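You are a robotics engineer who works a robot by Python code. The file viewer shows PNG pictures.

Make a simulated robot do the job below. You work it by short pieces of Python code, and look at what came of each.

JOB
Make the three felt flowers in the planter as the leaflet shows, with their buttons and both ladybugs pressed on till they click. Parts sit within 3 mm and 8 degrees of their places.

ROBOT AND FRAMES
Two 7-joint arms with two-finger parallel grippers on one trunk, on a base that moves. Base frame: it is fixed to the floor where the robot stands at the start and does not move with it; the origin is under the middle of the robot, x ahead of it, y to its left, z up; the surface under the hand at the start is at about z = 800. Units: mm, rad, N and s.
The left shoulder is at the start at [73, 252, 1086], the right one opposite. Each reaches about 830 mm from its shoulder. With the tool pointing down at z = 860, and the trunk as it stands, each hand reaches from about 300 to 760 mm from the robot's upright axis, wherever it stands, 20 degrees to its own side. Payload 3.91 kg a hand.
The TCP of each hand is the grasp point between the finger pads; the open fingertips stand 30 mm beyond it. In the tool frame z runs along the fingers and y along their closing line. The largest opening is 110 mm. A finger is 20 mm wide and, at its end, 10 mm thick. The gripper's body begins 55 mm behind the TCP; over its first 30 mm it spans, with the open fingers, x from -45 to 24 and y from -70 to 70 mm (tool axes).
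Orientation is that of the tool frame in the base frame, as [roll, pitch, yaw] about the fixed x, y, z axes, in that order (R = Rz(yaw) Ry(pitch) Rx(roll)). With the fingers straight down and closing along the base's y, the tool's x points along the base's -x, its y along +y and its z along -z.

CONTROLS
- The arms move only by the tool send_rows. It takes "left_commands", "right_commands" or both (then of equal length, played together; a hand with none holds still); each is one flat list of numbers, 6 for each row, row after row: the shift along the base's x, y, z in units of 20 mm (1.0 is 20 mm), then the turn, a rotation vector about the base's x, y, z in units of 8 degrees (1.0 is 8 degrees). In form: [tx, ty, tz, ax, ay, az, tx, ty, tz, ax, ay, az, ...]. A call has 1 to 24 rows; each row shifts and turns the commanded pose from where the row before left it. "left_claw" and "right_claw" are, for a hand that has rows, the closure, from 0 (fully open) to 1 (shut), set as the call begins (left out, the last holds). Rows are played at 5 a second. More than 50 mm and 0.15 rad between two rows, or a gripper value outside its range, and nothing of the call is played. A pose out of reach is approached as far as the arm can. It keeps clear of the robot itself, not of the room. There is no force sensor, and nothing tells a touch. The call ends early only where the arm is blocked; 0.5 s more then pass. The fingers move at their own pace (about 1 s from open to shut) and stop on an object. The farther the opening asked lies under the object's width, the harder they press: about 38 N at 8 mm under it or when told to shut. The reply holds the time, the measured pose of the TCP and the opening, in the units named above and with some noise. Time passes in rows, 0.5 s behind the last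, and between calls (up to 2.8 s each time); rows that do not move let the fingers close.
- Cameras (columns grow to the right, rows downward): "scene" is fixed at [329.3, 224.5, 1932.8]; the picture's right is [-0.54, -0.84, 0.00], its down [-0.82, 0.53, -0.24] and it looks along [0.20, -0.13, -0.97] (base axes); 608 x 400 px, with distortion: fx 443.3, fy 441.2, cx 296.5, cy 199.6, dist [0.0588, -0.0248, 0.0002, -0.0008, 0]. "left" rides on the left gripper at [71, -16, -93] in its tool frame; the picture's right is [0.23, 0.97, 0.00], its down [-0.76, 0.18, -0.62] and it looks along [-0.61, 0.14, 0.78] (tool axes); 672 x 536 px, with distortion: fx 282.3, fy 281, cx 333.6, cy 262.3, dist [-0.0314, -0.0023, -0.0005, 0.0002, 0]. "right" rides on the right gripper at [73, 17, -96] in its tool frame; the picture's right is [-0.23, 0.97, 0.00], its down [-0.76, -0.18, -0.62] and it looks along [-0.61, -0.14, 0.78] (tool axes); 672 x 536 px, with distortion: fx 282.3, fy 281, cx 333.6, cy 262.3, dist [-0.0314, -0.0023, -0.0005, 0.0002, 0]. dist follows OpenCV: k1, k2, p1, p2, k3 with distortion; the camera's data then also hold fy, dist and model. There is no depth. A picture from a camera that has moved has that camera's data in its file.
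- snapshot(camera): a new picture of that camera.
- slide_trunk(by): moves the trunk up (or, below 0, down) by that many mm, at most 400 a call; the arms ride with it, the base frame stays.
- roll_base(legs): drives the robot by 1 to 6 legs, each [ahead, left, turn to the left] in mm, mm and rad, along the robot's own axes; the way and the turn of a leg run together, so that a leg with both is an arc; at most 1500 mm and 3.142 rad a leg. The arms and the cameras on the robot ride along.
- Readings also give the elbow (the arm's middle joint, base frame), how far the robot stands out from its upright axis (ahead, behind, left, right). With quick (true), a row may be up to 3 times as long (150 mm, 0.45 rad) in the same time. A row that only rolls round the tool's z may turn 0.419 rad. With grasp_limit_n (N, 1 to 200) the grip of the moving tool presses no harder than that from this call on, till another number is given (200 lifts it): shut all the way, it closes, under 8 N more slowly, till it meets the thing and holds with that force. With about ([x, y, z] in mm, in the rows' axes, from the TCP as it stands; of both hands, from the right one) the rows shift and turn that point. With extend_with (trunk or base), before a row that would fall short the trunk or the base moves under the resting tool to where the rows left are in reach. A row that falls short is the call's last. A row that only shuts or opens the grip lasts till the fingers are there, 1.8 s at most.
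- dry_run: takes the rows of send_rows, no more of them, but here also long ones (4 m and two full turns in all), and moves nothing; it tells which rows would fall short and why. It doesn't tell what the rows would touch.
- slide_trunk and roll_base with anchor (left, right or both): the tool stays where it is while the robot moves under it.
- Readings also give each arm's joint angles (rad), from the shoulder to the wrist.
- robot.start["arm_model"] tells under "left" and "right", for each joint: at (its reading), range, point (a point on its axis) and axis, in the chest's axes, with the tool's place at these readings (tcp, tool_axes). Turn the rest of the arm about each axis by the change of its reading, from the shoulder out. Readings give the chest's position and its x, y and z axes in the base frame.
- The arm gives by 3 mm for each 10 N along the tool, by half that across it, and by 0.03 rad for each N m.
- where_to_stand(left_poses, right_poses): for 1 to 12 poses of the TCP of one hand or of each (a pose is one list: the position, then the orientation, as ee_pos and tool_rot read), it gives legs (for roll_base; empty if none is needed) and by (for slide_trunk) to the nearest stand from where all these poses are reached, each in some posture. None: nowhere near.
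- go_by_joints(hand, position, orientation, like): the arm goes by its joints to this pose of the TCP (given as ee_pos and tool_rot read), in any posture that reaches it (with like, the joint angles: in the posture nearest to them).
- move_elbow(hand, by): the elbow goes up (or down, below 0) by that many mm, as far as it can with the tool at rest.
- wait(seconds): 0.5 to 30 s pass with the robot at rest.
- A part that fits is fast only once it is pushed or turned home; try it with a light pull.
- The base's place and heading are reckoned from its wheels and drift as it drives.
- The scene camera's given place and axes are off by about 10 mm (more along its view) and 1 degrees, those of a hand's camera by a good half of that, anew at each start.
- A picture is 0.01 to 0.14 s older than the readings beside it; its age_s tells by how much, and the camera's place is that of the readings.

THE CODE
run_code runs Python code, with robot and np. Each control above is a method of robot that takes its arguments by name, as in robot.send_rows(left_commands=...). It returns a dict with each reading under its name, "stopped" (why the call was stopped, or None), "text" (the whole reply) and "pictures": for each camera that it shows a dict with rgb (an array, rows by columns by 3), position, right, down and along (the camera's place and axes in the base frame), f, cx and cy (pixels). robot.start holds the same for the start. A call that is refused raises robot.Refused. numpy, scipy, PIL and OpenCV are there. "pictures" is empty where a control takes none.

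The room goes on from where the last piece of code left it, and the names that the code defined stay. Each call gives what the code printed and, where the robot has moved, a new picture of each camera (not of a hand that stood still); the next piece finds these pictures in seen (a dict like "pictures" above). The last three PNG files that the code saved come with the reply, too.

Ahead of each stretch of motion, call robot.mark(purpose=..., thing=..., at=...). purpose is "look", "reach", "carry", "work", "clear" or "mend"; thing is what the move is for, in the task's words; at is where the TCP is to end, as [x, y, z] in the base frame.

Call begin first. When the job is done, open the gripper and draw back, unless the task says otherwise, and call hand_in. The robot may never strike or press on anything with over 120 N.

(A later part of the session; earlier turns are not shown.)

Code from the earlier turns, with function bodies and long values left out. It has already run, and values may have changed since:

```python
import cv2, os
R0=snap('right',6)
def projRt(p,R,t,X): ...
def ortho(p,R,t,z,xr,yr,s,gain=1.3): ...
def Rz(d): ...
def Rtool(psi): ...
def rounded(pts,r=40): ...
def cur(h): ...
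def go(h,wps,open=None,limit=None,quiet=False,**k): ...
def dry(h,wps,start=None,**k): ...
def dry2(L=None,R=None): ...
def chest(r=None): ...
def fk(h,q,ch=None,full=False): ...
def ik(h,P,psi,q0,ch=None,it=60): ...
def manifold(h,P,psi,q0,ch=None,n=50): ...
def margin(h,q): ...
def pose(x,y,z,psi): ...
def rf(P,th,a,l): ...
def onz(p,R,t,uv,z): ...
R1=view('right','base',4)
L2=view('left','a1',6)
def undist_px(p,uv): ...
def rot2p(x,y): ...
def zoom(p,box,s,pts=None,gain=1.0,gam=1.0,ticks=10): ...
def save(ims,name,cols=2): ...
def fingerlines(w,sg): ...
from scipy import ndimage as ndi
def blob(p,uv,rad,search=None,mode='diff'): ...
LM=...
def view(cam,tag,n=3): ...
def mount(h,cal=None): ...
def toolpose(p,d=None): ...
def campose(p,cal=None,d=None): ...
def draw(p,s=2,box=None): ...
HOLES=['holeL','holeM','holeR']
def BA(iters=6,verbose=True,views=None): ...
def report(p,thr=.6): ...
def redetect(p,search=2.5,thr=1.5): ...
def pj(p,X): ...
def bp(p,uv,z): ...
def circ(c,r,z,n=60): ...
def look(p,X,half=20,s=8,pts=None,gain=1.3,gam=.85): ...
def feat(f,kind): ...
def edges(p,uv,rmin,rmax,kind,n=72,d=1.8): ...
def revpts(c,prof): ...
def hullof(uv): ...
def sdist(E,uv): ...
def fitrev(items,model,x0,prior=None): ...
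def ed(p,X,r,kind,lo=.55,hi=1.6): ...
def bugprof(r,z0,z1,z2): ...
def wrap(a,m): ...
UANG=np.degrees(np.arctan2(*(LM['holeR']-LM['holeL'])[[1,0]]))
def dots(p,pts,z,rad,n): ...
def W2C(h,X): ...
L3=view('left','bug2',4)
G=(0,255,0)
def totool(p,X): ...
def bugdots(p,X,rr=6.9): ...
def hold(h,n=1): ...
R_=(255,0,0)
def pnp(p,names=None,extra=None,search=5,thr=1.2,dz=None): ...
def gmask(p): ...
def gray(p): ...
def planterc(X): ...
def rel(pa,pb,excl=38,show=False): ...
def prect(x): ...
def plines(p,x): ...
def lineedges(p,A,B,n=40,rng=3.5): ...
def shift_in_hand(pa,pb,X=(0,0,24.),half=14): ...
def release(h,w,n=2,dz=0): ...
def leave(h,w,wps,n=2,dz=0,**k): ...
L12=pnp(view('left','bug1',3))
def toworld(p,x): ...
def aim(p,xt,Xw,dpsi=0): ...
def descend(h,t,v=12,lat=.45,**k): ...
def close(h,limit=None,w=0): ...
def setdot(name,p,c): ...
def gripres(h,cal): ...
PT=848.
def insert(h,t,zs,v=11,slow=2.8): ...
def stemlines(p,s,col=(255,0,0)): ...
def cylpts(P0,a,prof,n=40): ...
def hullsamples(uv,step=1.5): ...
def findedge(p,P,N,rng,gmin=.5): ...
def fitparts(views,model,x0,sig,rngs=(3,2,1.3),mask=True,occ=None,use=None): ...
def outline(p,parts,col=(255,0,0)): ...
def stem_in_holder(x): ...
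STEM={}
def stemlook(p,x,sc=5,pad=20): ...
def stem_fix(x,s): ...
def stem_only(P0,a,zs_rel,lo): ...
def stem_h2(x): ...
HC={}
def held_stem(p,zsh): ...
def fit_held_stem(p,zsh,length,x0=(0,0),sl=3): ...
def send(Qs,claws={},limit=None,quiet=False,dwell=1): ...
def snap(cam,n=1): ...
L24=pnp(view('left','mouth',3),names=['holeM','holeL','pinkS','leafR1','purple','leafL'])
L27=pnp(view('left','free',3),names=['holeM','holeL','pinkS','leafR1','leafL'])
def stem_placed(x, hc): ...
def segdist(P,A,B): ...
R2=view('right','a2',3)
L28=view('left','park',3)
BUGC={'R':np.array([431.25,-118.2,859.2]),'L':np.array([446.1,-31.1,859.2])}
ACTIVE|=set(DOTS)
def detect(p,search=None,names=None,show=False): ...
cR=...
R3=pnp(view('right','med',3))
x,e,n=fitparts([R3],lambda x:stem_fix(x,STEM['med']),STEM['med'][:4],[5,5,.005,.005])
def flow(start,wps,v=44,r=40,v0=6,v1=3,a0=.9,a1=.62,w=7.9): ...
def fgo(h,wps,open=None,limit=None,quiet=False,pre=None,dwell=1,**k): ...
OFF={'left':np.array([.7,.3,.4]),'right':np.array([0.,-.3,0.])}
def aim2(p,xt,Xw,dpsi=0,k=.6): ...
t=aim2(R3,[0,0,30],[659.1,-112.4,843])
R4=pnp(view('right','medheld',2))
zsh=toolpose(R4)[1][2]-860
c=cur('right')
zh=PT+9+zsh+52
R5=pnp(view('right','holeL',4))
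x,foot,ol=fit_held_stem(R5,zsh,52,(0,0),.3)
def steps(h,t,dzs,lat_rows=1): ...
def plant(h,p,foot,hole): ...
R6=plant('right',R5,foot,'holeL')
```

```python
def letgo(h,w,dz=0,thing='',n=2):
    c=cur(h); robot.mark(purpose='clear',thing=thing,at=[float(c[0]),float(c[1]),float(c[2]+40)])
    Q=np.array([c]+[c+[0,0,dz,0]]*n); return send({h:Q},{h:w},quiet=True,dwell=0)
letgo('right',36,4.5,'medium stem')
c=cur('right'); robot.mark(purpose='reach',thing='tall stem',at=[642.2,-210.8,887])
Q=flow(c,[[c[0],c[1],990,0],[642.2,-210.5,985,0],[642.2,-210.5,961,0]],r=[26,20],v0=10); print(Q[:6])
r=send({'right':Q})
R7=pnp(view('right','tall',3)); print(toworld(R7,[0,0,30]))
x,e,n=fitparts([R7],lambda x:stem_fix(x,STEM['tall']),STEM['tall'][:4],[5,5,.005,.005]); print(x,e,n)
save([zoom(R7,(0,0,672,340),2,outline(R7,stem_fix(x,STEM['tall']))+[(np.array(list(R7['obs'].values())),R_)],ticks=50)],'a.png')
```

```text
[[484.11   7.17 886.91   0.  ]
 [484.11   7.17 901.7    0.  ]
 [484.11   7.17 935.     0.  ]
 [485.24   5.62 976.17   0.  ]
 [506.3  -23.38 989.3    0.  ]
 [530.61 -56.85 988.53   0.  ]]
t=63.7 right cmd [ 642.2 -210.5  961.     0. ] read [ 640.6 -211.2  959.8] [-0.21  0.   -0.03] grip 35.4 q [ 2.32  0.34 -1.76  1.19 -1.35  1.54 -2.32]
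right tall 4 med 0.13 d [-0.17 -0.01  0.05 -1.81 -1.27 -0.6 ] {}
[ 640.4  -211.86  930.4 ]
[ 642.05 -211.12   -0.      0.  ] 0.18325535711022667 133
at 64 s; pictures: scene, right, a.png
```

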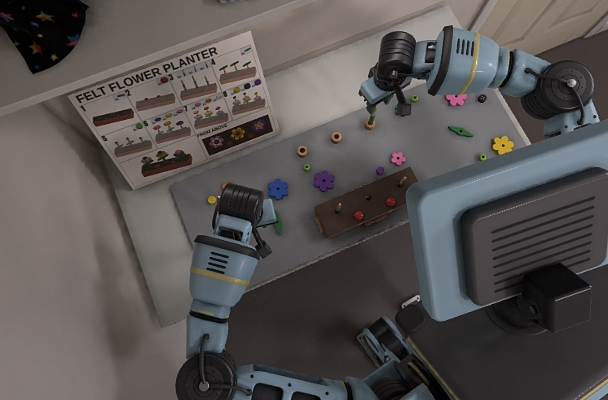

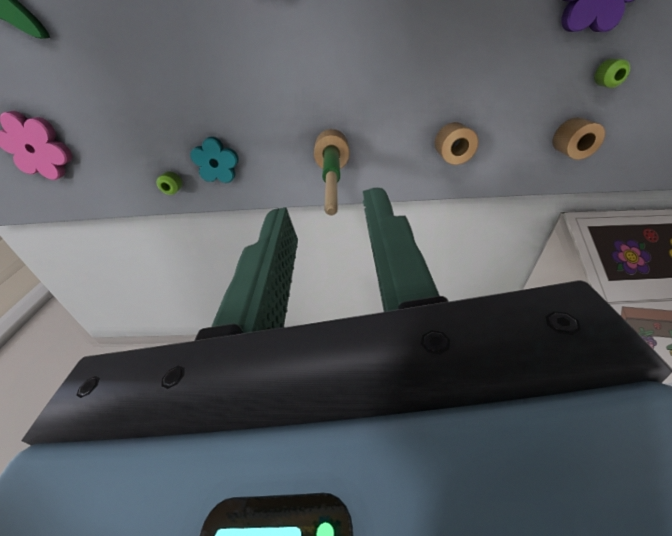

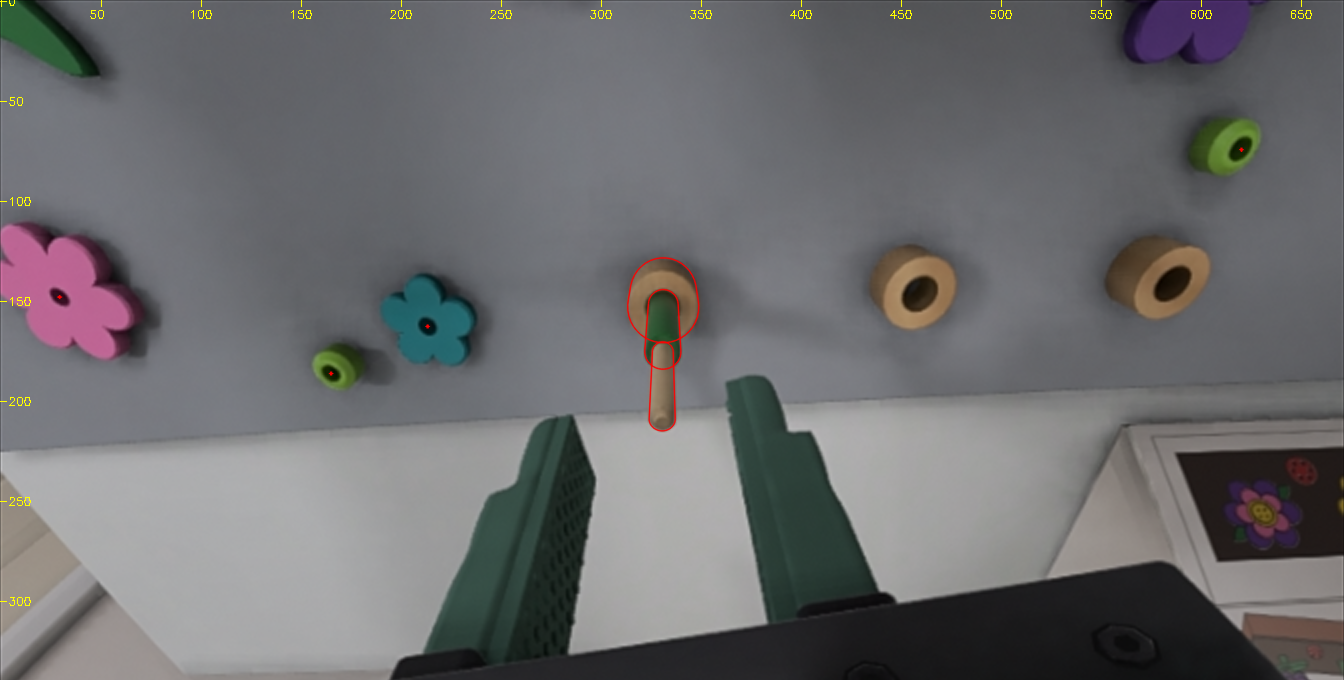

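```python
t=aim2(R7,[0,0,30],[642.1,-211.1,858]); c=cur('right')
fgo('right',[[t[0],t[1],c[2]-25,0],t],r=10,v=24,dwell=0,quiet=True); close('right')
R8=pnp(view('right','tallheld',2)); zsh=toolpose(R8)[1][2]-874; print('zsh',zsh,totool(R8,[642.1,-211.1,874]))
robot.mark(purpose='carry',thing='tall stem',at=[470.1,-79.9,903])
c=cur('right'); zh=PT+9+zsh+66
r=fgo('right',[[c[0],c[1],970,0],[469.6,-79.8,970,0],[469.6,-79.8,zh,0]],r=[45,22],v0=4,a0=.7)
ACTIVE.discard('holeM')
R9=pnp(view('right','holeM',4))
x,foot,ol=fit_held_stem(R9,zsh,66,(0,0),.3); print(x,x[2:4]*57.3,foot,toworld(R9,foot),HC['holeM'])
save([draw(R9),zoom(R9,(290,150,380,330),5,ol+[(pj(R9,circ(HC['holeM'],7.25,PT)),G,1)],2,.8)],'a.png',1)
```

```text
t=66.0 right cmd [ 643.18 -210.13  888.36    0.  ] read [ 642.9 -210.9  888.4] [-0.21 -0.06 -0.03] grip 10.5 q [ 2.21  0.34 -1.79  1.2  -1.42  1.44 -2.31]
right tallheld 2 med 0.11 d [-0.18 -0.05 -0.02 -0.43 -0.68 -0.43] {}
zsh 13.923773967802049 [ 0.66 -0.25 13.92]
t=68.8 right cmd [469.6  -79.8  936.92   0.  ] read [467.8 -81.3 936.1] [-0.09  0.   -0.03] grip 10.5 q [ 2.39  0.23 -1.75  1.77 -1.33  1.41 -1.65]
right holeM 17 med 0.15 d [-0.12  0.11 -0.   -1.36 -0.58  0.04] {}
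[ 0.18 -0.2   0.   -0.   65.94] [ 0.08 -0.16] [ 0.09 -0.02 79.87] [467.99 -80.56 857.1 ] [470.06 -79.86 848.     7.22]
at 69 s; pictures: scene, right, a.png
```

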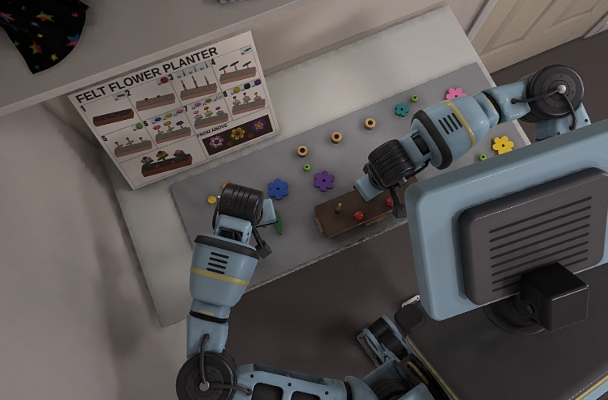

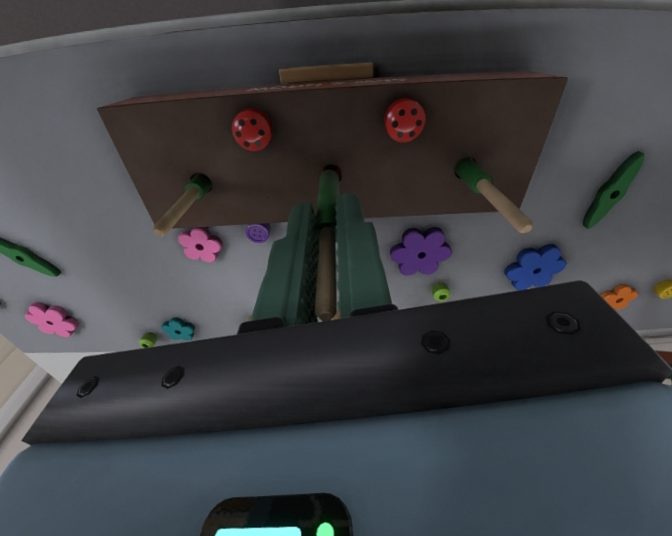

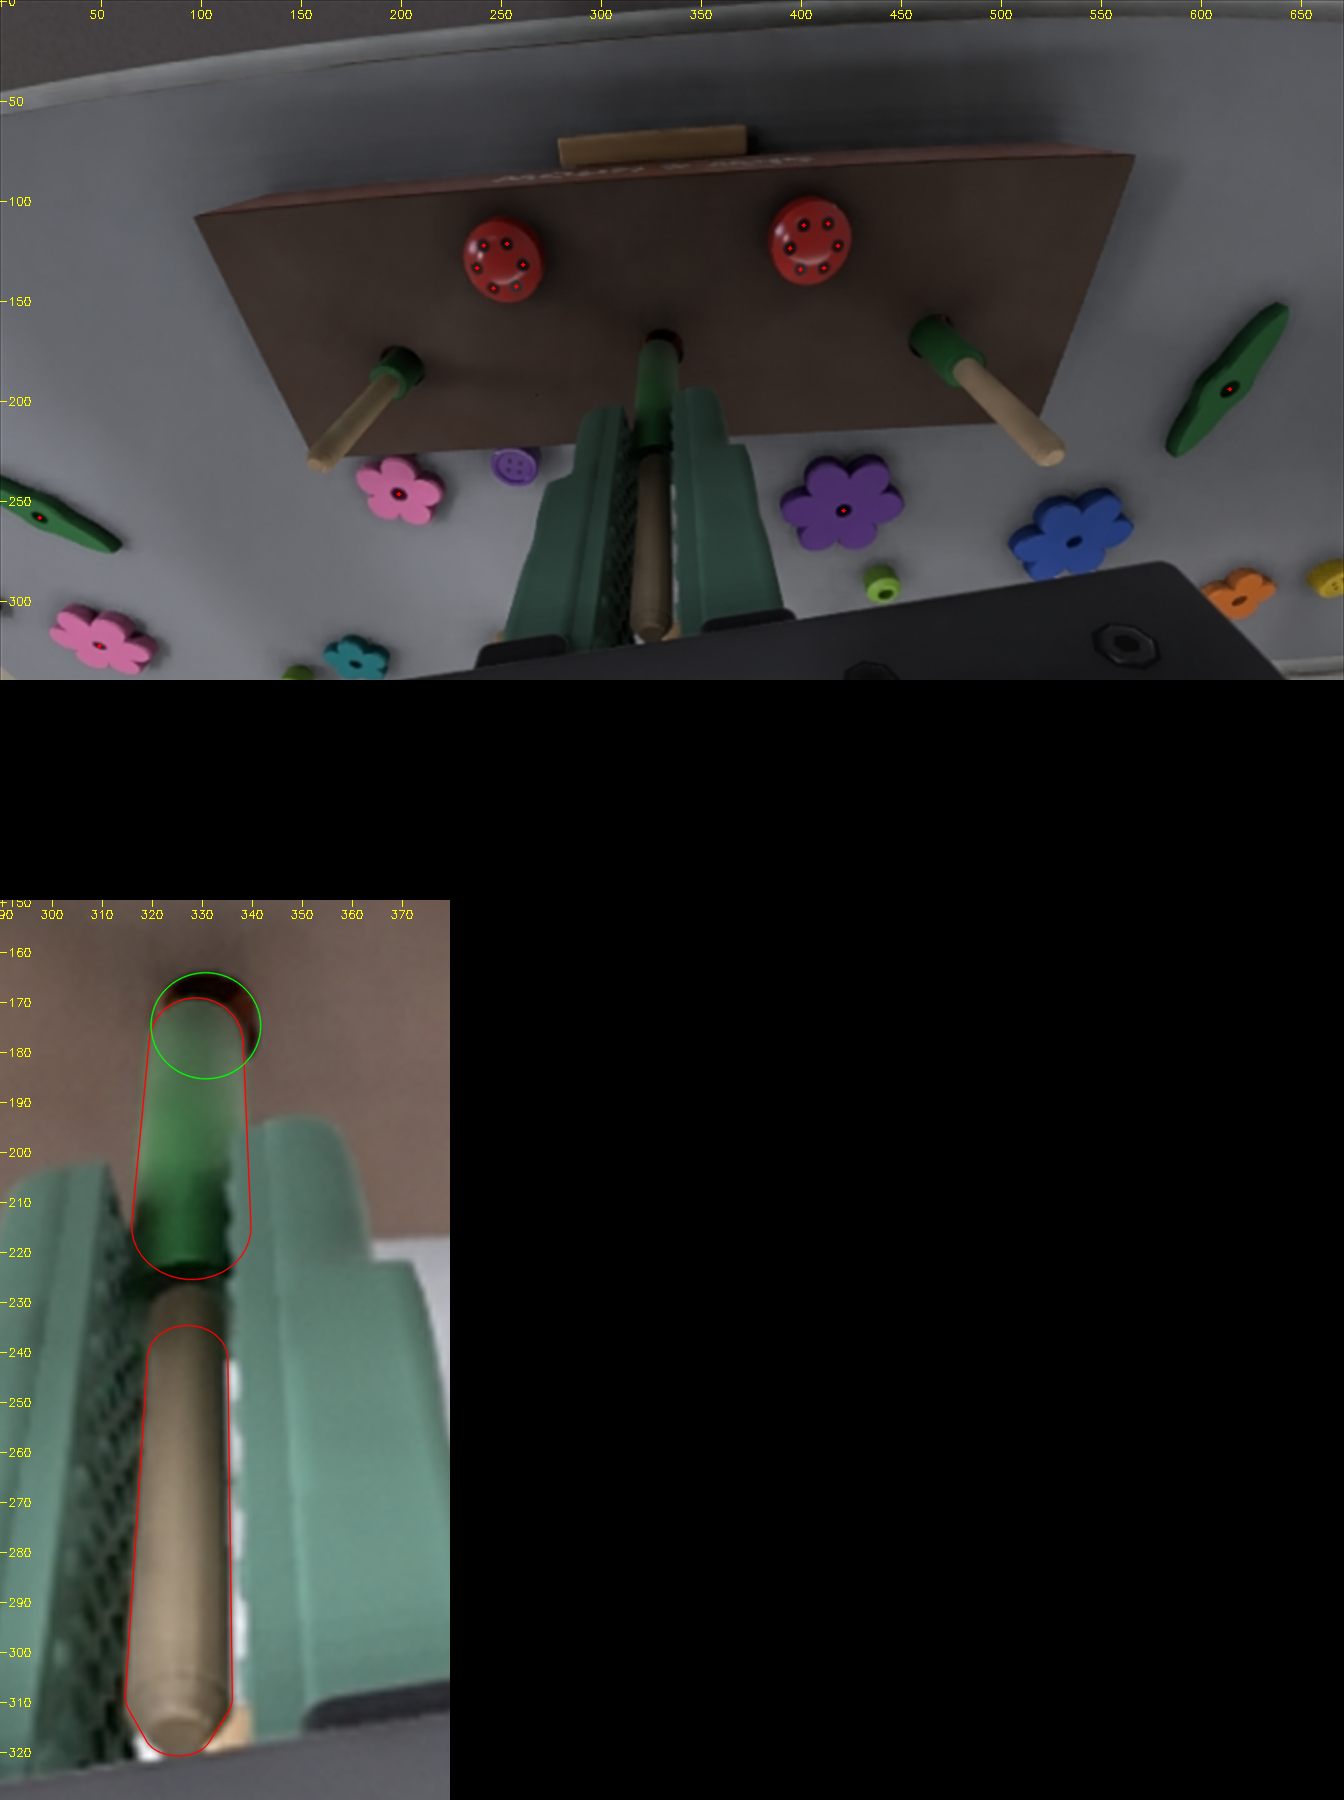

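```python
def plant(h,p,foot,hole):
    t=aim2(p,foot,[*HC[hole][:2],PT],k=.5); z0=t[2]; c=cur(h)
    send({h:steps(h,t,[(c[2]+z0+4)/2,z0+3.5,z0+1,z0-1.5,z0-4,z0-6.5])})
    q=pnp(view(h,'in',2)); F=toworld(q,foot); print('foot',F)
    if F[2]>PT-4.0: print('NOT IN'); return q
    t=cur(h); t[:2]+=.5*(HC[hole][:2]-F[:2]); zb=t[2]-(F[2]-824)
    send({h:steps(h,t,list(np.linspace(t[2],zb+2,4)[1:])+[zb-.5,zb-2])})
    q=pnp(view(h,'seat',2)); print('foot',toworld(q,foot),'cmd below seat',zb-cur(h)[2]); return q
R10=plant('right',R9,foot,'holeM'); print(shift_in_hand(R9,R10,(0,0,12),8))
```

```text
t=70.3 right cmd [470.99 -79.24 921.35   0.  ] read [470.4 -79.6 921.3] [-0.21 -0.06 -0.03] grip 10.5 q [ 2.36  0.23 -1.77  1.77 -1.35  1.39 -1.65]
right in 16 med 0.16 d [-0.16  0.07  0.02 -0.59 -0.61  0.92] {}
foot [470.21 -80.09 842.4 ]
t=71.6 right cmd [470.92 -79.13 900.95   0.  ] read [470.6 -80.  903.8] [-0.09 -0.06 -0.03] grip 10.5 q [ 2.33  0.23 -1.79  1.77 -1.39  1.37 -1.64]
right seat 15 med 0.17 d [-0.12  0.06  0.02 -0.64 -0.71  2.22] {}
foot [470.1  -80.03 823.31] cmd below seat 2.0
[ 0.   36.29]
at 72 s; pictures: scene, right
```

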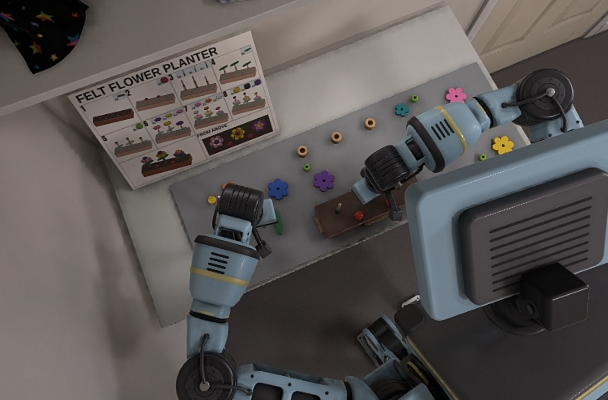

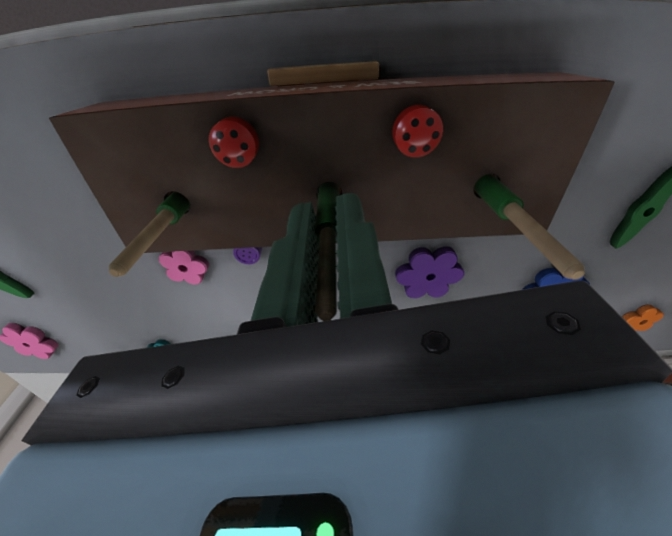

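```python
def gmask(p):
    m=np.full(p['rgb'].shape[:2],255,np.uint8)
    if p['cam']=='left': cv2.fillPoly(m,[np.array([[70,368],[120,295],[518,351],[672,536],[0,536],[0,490]])],0)
    else: cv2.fillPoly(m,[np.array([[0,450],[80,351],[593,276],[672,370],[672,536],[0,536]])],0)
    w=p['read'][p['cam']+'_grip_width']
    for sg in (-1,1):
        pts=[[x,sg*y,z] for x in (-12,12) for y,z in ((w/2-1,32),(w/2+12,32),(w/2-1,-60),(w/2+24,-60),(w/2+18,5))]
        cv2.fillConvexPoly(m,cv2.convexHull(projRt(p,*mount(p['cam']),np.array(pts,float)).astype(np.int32)),0)
    return m
letgo('right',36,2,'tall stem')
R11=pnp(view('right','free',3))
for p in (L27,R9,R10,R5,R6): p.pop('gm',None)
SH={'holeR':861.4,'holeL':875.4,'holeM':889.4}; SP={}
for k,vs in (('holeR',[R9,R10,R11,L27,R5]),('holeL',[R9,R10,R11]),('holeM',[R11])):
    x,e,n=fitparts(vs,lambda x:stem_placed(x,HC[k]),[0,0,SH[k],0,0],[.02,.02,1.5,.3,.3]); SP[k]=x
    print(k,x,x[:2]*57.3,e,n,'tip',HC[k][:2]+x[3:5]+x[:2]*(x[2]+48-838),x[2]+48)
save([zoom(R11,(80,150,620,340),3,sum([outline(R11,stem_placed(SP[k],HC[k])) for k in SP],[]),1.5,.8,50)],'a.png')
```

```text
right free 15 med 0.19 d [-0.15  0.04  0.02  0.2  -1.16  0.06] {}
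holeR [  0.02  -0.03 861.43  -0.49   1.75] [ 0.96 -1.44] 0.2421324623772989 599 tip [ 455.79 -166.62] 909.4297400941292
holeL [  0.01   0.   876.53  -1.36  -0.79] [0.29 0.06] 0.15491511749235087 529 tip [483.96   6.23] 924.5339596239836
holeM [  0.03  -0.01 889.84  -2.12   0.46] [ 1.86 -0.36] 0.09913860854027234 167 tip [471.18 -80.03] 937.8441685988148
at 72 s; pictures: scene, right, a.png
```

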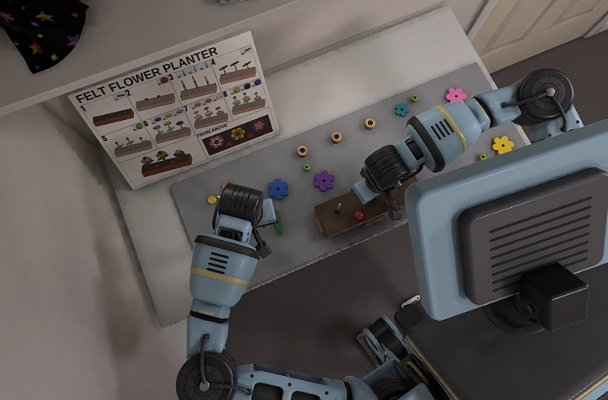

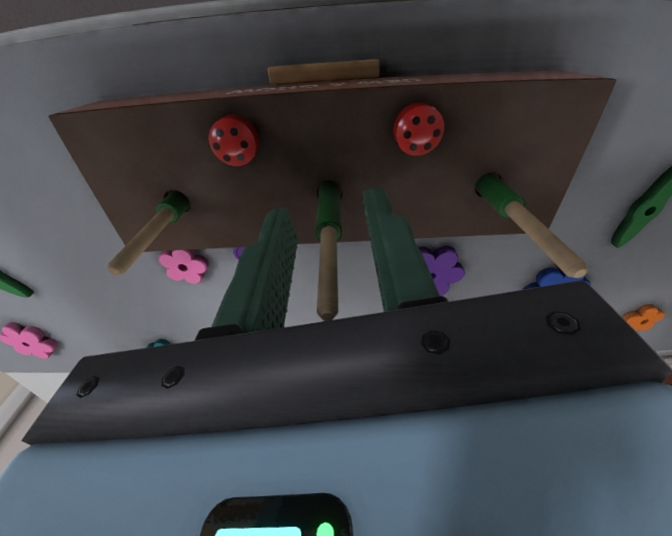

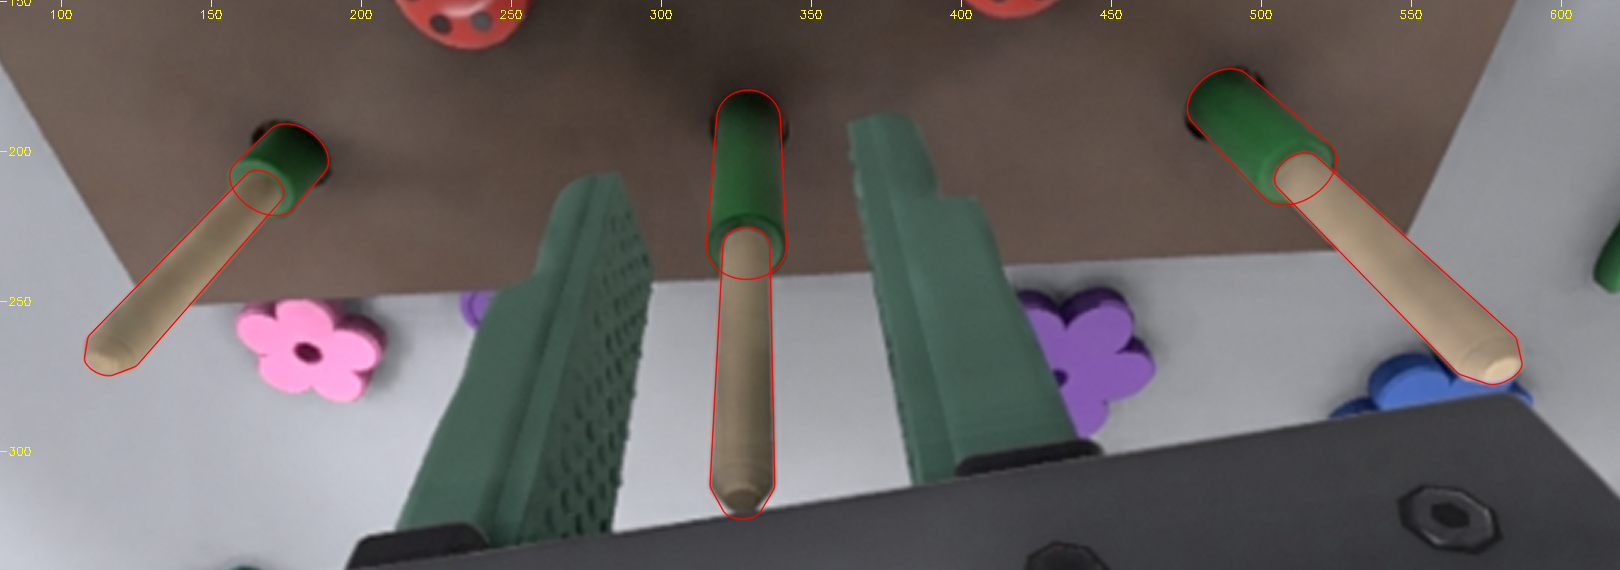

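```python
TIPZ={'holeR':909.4,'holeL':923.4,'holeM':937.4}
def top(p,c,z,half=42,s=5):
    """top-down picture round c: x up, y to the left"""
    R,t=campose(p); return ortho(p,R,t,z,(c[0]-half,c[0]+half),(c[1]-half,c[1]+half),s,1.0)[:2*half*s,:2*half*s]
def shape_angle(p,c,z,n,r0,r1,half=42,s=5):
    im=top(p,c,z,half,s).astype(float); N=im.shape[0]; X,Y=np.meshgrid(half-np.arange(N)/s,half-np.arange(N)/s,indexing='ij'); Rr=np.hypot(X,Y); A=np.arctan2(Y,X)
    col=np.median(im[(Rr>5.5)&(Rr<8)],0); d=np.linalg.norm(im/ (im.sum(2,keepdims=True)+1)-col/col.sum(),axis=2); br=im.sum(2)/col.sum()
    bg=np.median(im[(Rr>half-3)&(Rr<half)],0); db=np.linalg.norm(bg/bg.sum()-col/col.sum())
    m=((d<db*.5)&(br>.72)) if db>.04 else (abs(br-1)<abs(bg.sum()/col.sum()-1)*.45)
    lab,_=ndi.label(m); k=np.bincount(lab[(Rr>5.5)&(Rr<8)]).argmax(); m=ndi.binary_fill_holes(lab==k)
    w=m&(Rr>r0)&(Rr<r1); ang=np.degrees(np.angle((np.exp(1j*n*A)*w*Rr).sum()))/n
    vis=np.clip(im*1.4,0,255).astype(np.uint8); cs,_=cv2.findContours(m.astype(np.uint8),0,1); cv2.drawContours(vis,cs,-1,(255,255,0),1)
    for j in range(n):
        a=np.radians(ang+360/n*j); cv2.line(vis,(half*s,half*s),(int((half-r1*np.sin(a))*s),int((half-r1*np.cos(a))*s)),(255,0,0),1)
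    return ang,vis,Rr[m].max()
SPEC={'leafL':(2,12,37),'leafR1':(2,12,37),'leafR2':(2,12,37),'purple':(6,19,31),'pink':(6,19,31),'yellow':(6,19,31),'orange':(5,12,21),'white':(5,12,21),'pinkS':(5,12,21)}
ANGS={}; ims=[]
for k,vs in dict(leafL=[L28,L2],leafR1=[R2,R1],leafR2=[R1,R0],purple=[L2,R2],pink=[R7,R2],yellow=[R1,R0],orange=[L3,L2],white=[L28,L12],pinkS=[R2,R11]).items():
    o=[shape_angle(p,LM[k],816.1,*SPEC[k]) for p in vs]; ANGS[k]=o[0][0]; print(k,[(round(a[0],1),round(a[2],1)) for a in o]); ims.append(o[0][1])
save(ims,'a.png',3)
```

```text
leafL [(np.float64(-19.9), np.float64(34.7)), (np.float64(-20.6), np.float64(34.1))]
leafR1 [(np.float64(32.5), np.float64(33.6)), (np.float64(32.6), np.float64(34.4))]
leafR2 [(np.float64(83.4), np.float64(33.6)), (np.float64(83.4), np.float64(33.9))]
purple [(np.float64(19.8), np.float64(28.7)), (np.float64(19.5), np.float64(29.7))]
pink [(np.float64(0.3), np.float64(29.5)), (np.float64(-0.3), np.float64(29.9))]
yellow [(np.float64(8.4), np.float64(29.3)), (np.float64(8.2), np.float64(29.4))]
orange [(np.float64(33.3), np.float64(21.6)), (np.float64(33.5), np.float64(22.6))]
white [(np.float64(-23.8), np.float64(20.6)), (np.float64(-23.3), np.float64(20.8))]
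pinkS [(np.float64(8.7), np.float64(20.2)), (np.float64(8.6), np.float64(19.8))]
at 72 s; pictures: a.png
```

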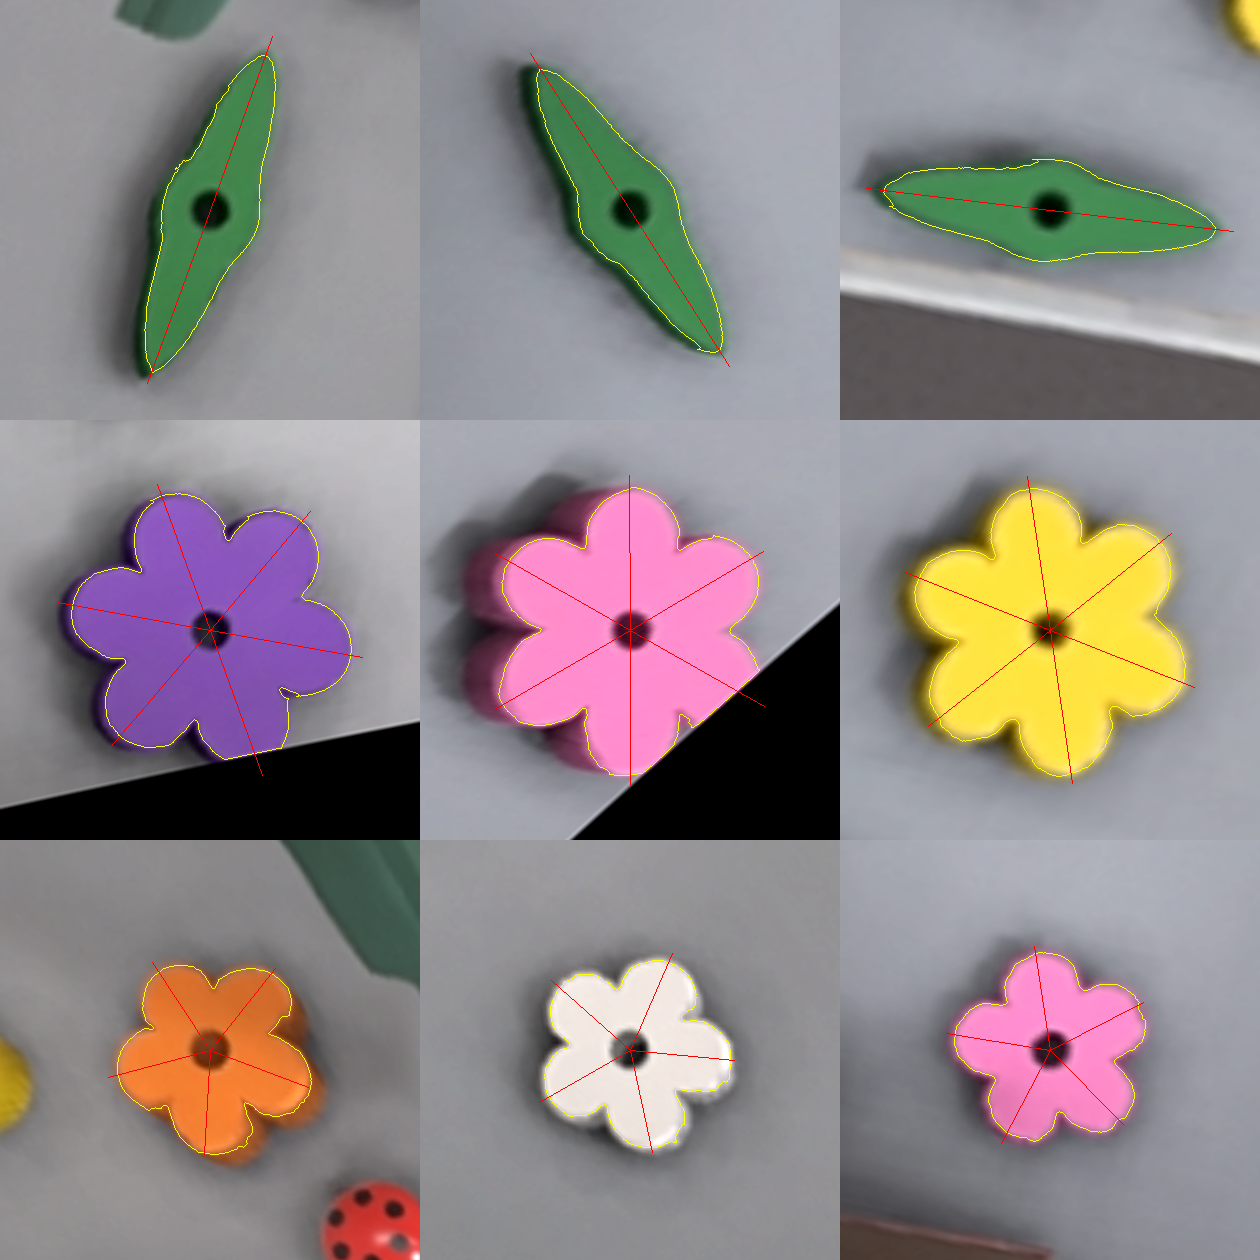

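```python
LEAFA=UANG+35
c=cur('right'); P_=LM['leafR2']; ps=ANGS['leafR2']-180
W=[[c[0],c[1],1000,0],[P_[0],P_[1]+.3,925,ps],[P_[0],P_[1]+.3,864,ps]]
print(dry('right',W+[[P_[0],P_[1],839,ps],[P_[0],P_[1],960,ps],[455,-166.6,975,LEAFA],[455,-166.6,892,LEAFA],[455,-166.6,965,LEAFA],[491,-404,920,-147.5],[491,-404,839,-147.5],[491,-404,960,-147.5],[470,-80,1000,LEAFA],[470,-80,920,LEAFA]]))
Q=flow(c,W,r=[24,45],v0=10); print(Q[:7])
```

```text
every row is in reach
[[ 470.92  -79.13  902.95    0.  ]
 [ 470.92  -79.13  918.63    0.  ]
 [ 470.92  -79.13  954.35    0.  ]
 [ 468.15  -86.33  993.99   -2.11]
 [ 458.03 -112.7   992.36   -9.84]
 [ 447.91 -139.06  986.36  -17.56]
 [ 437.79 -165.42  980.37  -25.29]]
at 72 s; pictures: scene
```

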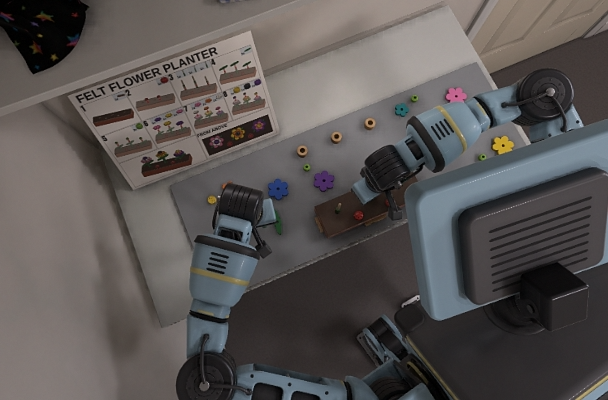

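```python
robot.mark(purpose='reach',thing='leaf',at=[float(P_[0]),float(P_[1]),839.5])
r=send({'right':Q},{'right':38})
R12=pnp(view('right','leafR2',3))
def holepos(p,X,r=4.0):
    """centre of a part's top hole, X the guess (its height is trusted)"""
    X=np.array(X,float); R,t=campose(p); c=(X-t)@R; v=(t-X)/np.linalg.norm(t-X); rad=r*p['f']/c[2]*np.sqrt(v[2]*np.linalg.norm(c)/c[2])
    b=blob(p,pj(p,X)[0],rad,search=10); c0=bp(p,b[0],X[2])[0]
    x,e,n=fitparts([p],lambda x:[circ(x,x[2],X[2])],[c0[0],c0[1],r],[3,3,.3],rngs=(2,1.2),mask=False)
    return np.array([x[0],x[1],X[2]]),x[2],e
H=holepos(R12,LM['leafR2']); a,vis,_=shape_angle(R12,H[0],816.1,*SPEC['leafR2']); print(H,a,toworld(R12,[0,0,30]))
save([draw(R12)],'a.png')
```

```text
t=76.3 right cmd [ 344.37 -408.76  864.    -96.59] read [ 345.1 -410.3  862.8] [ -0.09   0.17 -96.63] grip 37.7 q [ 2.48  1.44 -2.09  2.49 -1.66  1.44 -0.41]
right leafR2 3 med 0.1 d [ 0.19  0.03 -0.   -0.6  -1.38 -0.15] {}
(array([ 344.3 , -409.14,  816.2 ]), np.float64(3.8638081838866007), np.float64(0.01919089786576933)) 83.49609656058963 [ 343.76 -410.04  833.85]
at 76 s; pictures: scene, right, a.png
```

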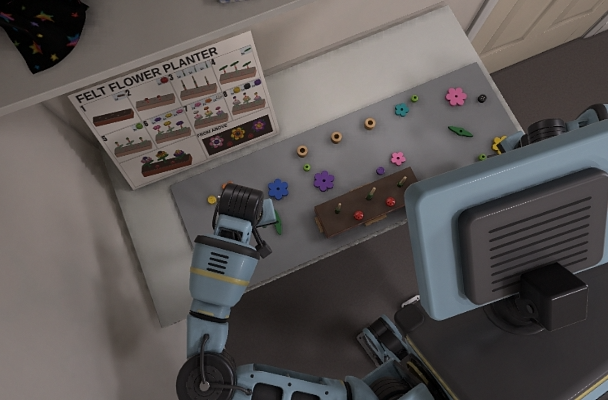

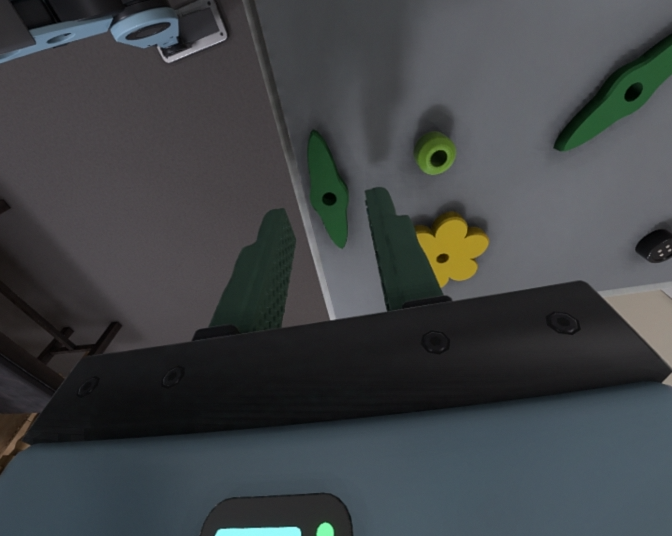

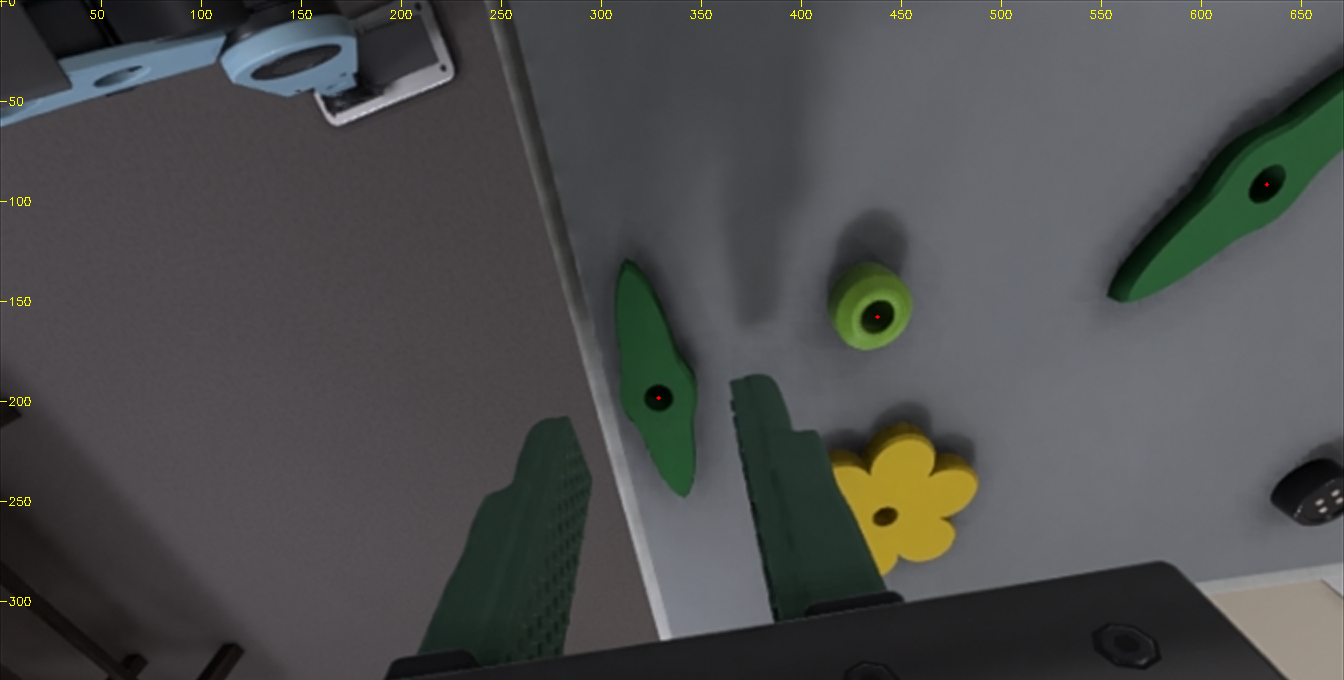

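```python
def held_hole(p,zt,xy=(0,0)):
    """hole centre of the held part in the tool frame; zt is its top face's tool z"""
    X=toworld(p,[xy[0],xy[1],zt]); H,rr,e=holepos(p,X); return totool(p,H),rr
def grab(h,p,key,ztop,tipz=809.6,dpsi=0,limit=20):
    H=holepos(p,[*LM[key][:2],ztop])[0]; t=aim2(p,[0,0,30],[H[0],H[1],tipz],dpsi,k=.6); c=cur(h); m=t.copy(); m[2]=c[2]-10
    ACTIVE.discard(key)
    fgo(h,[m,t],r=5,v=14,v0=5,dwell=0,quiet=True); r=close(h,limit)
    q=pnp(view(h,key+'held',2)); zt=toolpose(q)[1][2]-ztop; hh,rr=held_hole(q,zt); print('held hole (tool)',hh,'r',round(rr,2),'tips z',toworld(q,[0,0,30])[2].round(2))
    return q,hh
R13,hh=grab('right',R12,'leafR2',816.2)
a,vis,_=shape_angle(R13,toworld(R13,hh),816.1,2,12,37); print('leaf angle',a,'tool',R13['cmd'][3])
save([zoom(R13,(260,130,400,300),5,gain=1.6),vis],'a.png')
```

```text
t=78.6 right cmd [ 344.67 -408.29  839.69  -96.59] read [ 344.6 -410.3  839. ] [ -0.09   0.17 -96.63] grip 20.3 q [ 2.42  1.42 -2.12  2.48 -1.74  1.38 -0.4 ]
right leafR2held 2 med 0.07 d [ 0.18  0.08 -0.02 -0.52 -1.7  -1.22] {}
held hole (tool) [ 0.61 -0.04 22.27] r 3.89 tips z 808.46
leaf angle 82.94337814696358 tool -96.58927811106192
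at 79 s; pictures: scene, right, a.png
```

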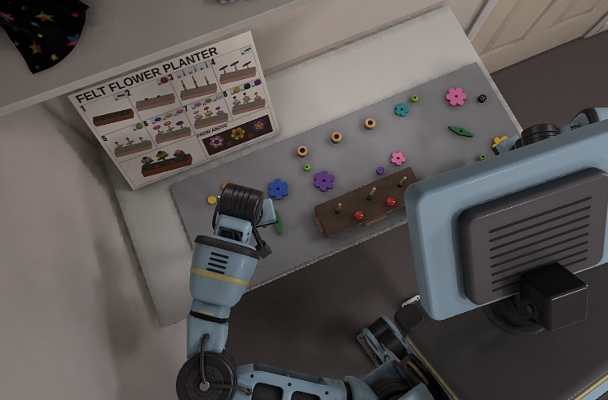

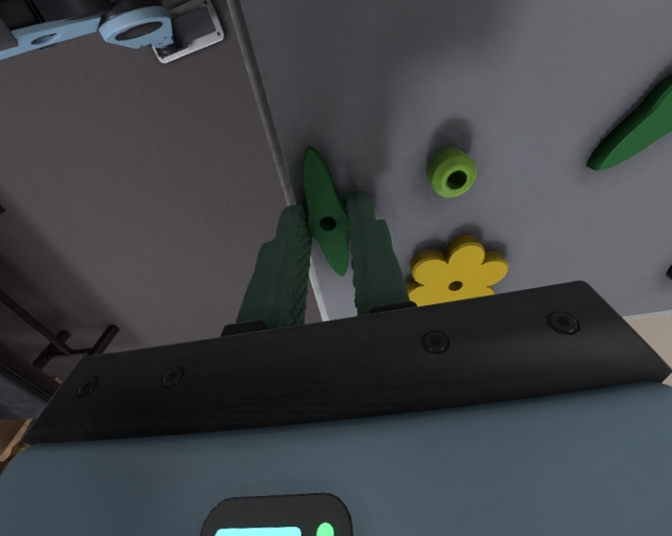

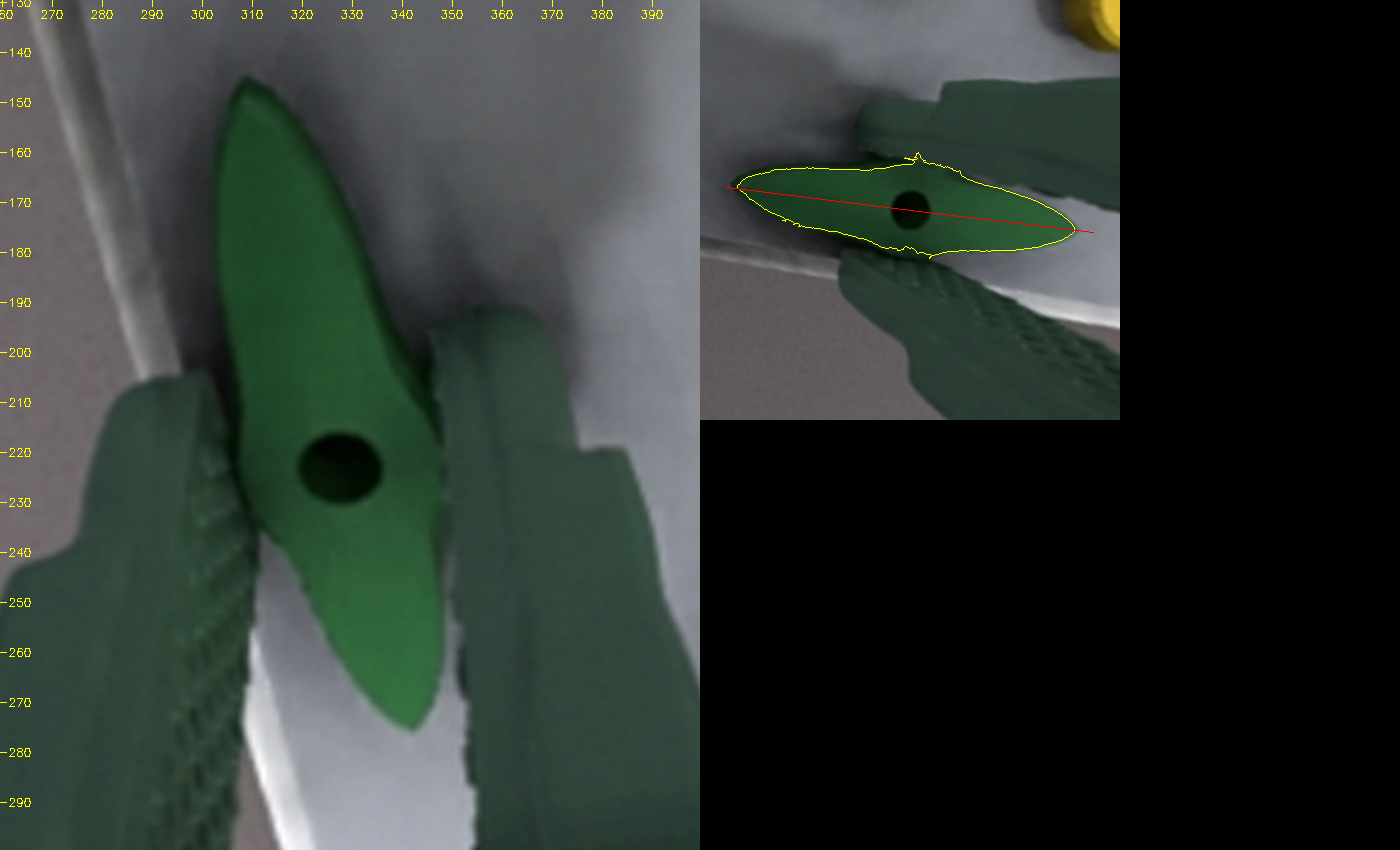

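```python
TIP={k:np.array([*HC[k][:2],TIPZ[k]]) for k in HOLES}; TIP['holeR'][:2]=[455.5,-166.6]
def cmd_for(h,xt,Xw,psi): return np.r_[np.array(Xw,float)-Rtool(psi)@np.array(xt,float)-OFF[h],psi]
def carry(h,xb,hole,psi,zlift,gap=4,thing='',zend=None,via=None,r=(50,20)):
    """xb: centre of the held part's underside, tool frame"""
    t=cmd_for(h,xb,TIP[hole]+[0,0,gap],psi); c=cur(h)
    robot.mark(purpose='carry',thing=thing,at=[float(t[0]),float(t[1]),float(zend if zend else t[2])])
    a=c.copy(); a[2]=zlift; b=t.copy(); b[2]=max(zlift,t[2]+24)
    if via is not None: a[:2]+=via
    return fgo(h,[a,b,t],r=list(r),v0=7)
xb=hh+[0,0,8]; ps=R13['cmd'][3]+wrap(LEAFA-a,180)
carry('right',xb,'holeR',ps,935,thing='leaf',zend=892,via=[15,15])
R14=pnp(view('right','overR',3)); print(toworld(R14,xb),TIP['holeR'],held_hole(R14,hh[2]))
def stem_lines(p,k): return outline(p,[cylpts([*HC[k][:2],838],np.r_[TIP[k][:2]-HC[k][:2],TIPZ[k]-838],prof) for prof in ([(5.9,10),(5.9,TIPZ[k]-48-838)],[(3.45,TIPZ[k]-48-838),(3.45,TIPZ[k]-841),(2.1,TIPZ[k]-838)])])
save([draw(R14),zoom(R14,(270,120,390,290),5,stem_lines(R14,'holeR'),1.7,.8)],'a.png',1)
```

```text
t=81.5 right cmd [ 455.8  -166.83  943.67  -64.16] read [ 457.5 -168.8  945.1] [  0.03   0.11 -64.09] grip 20.3 q [ 2.44  0.5  -1.81  1.99 -1.33  1.39 -0.59]
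right overR 6 med 0.1 d [ 0.13  0.04  0.08  1.02 -1.75  1.7 ] {}
[ 456.5  -167.99  915.11] [ 455.5 -166.6  909.4] (array([ 0.66, -0.  , 22.27]), np.float64(3.9529138225780347))
at 82 s; pictures: scene, right, a.png
```

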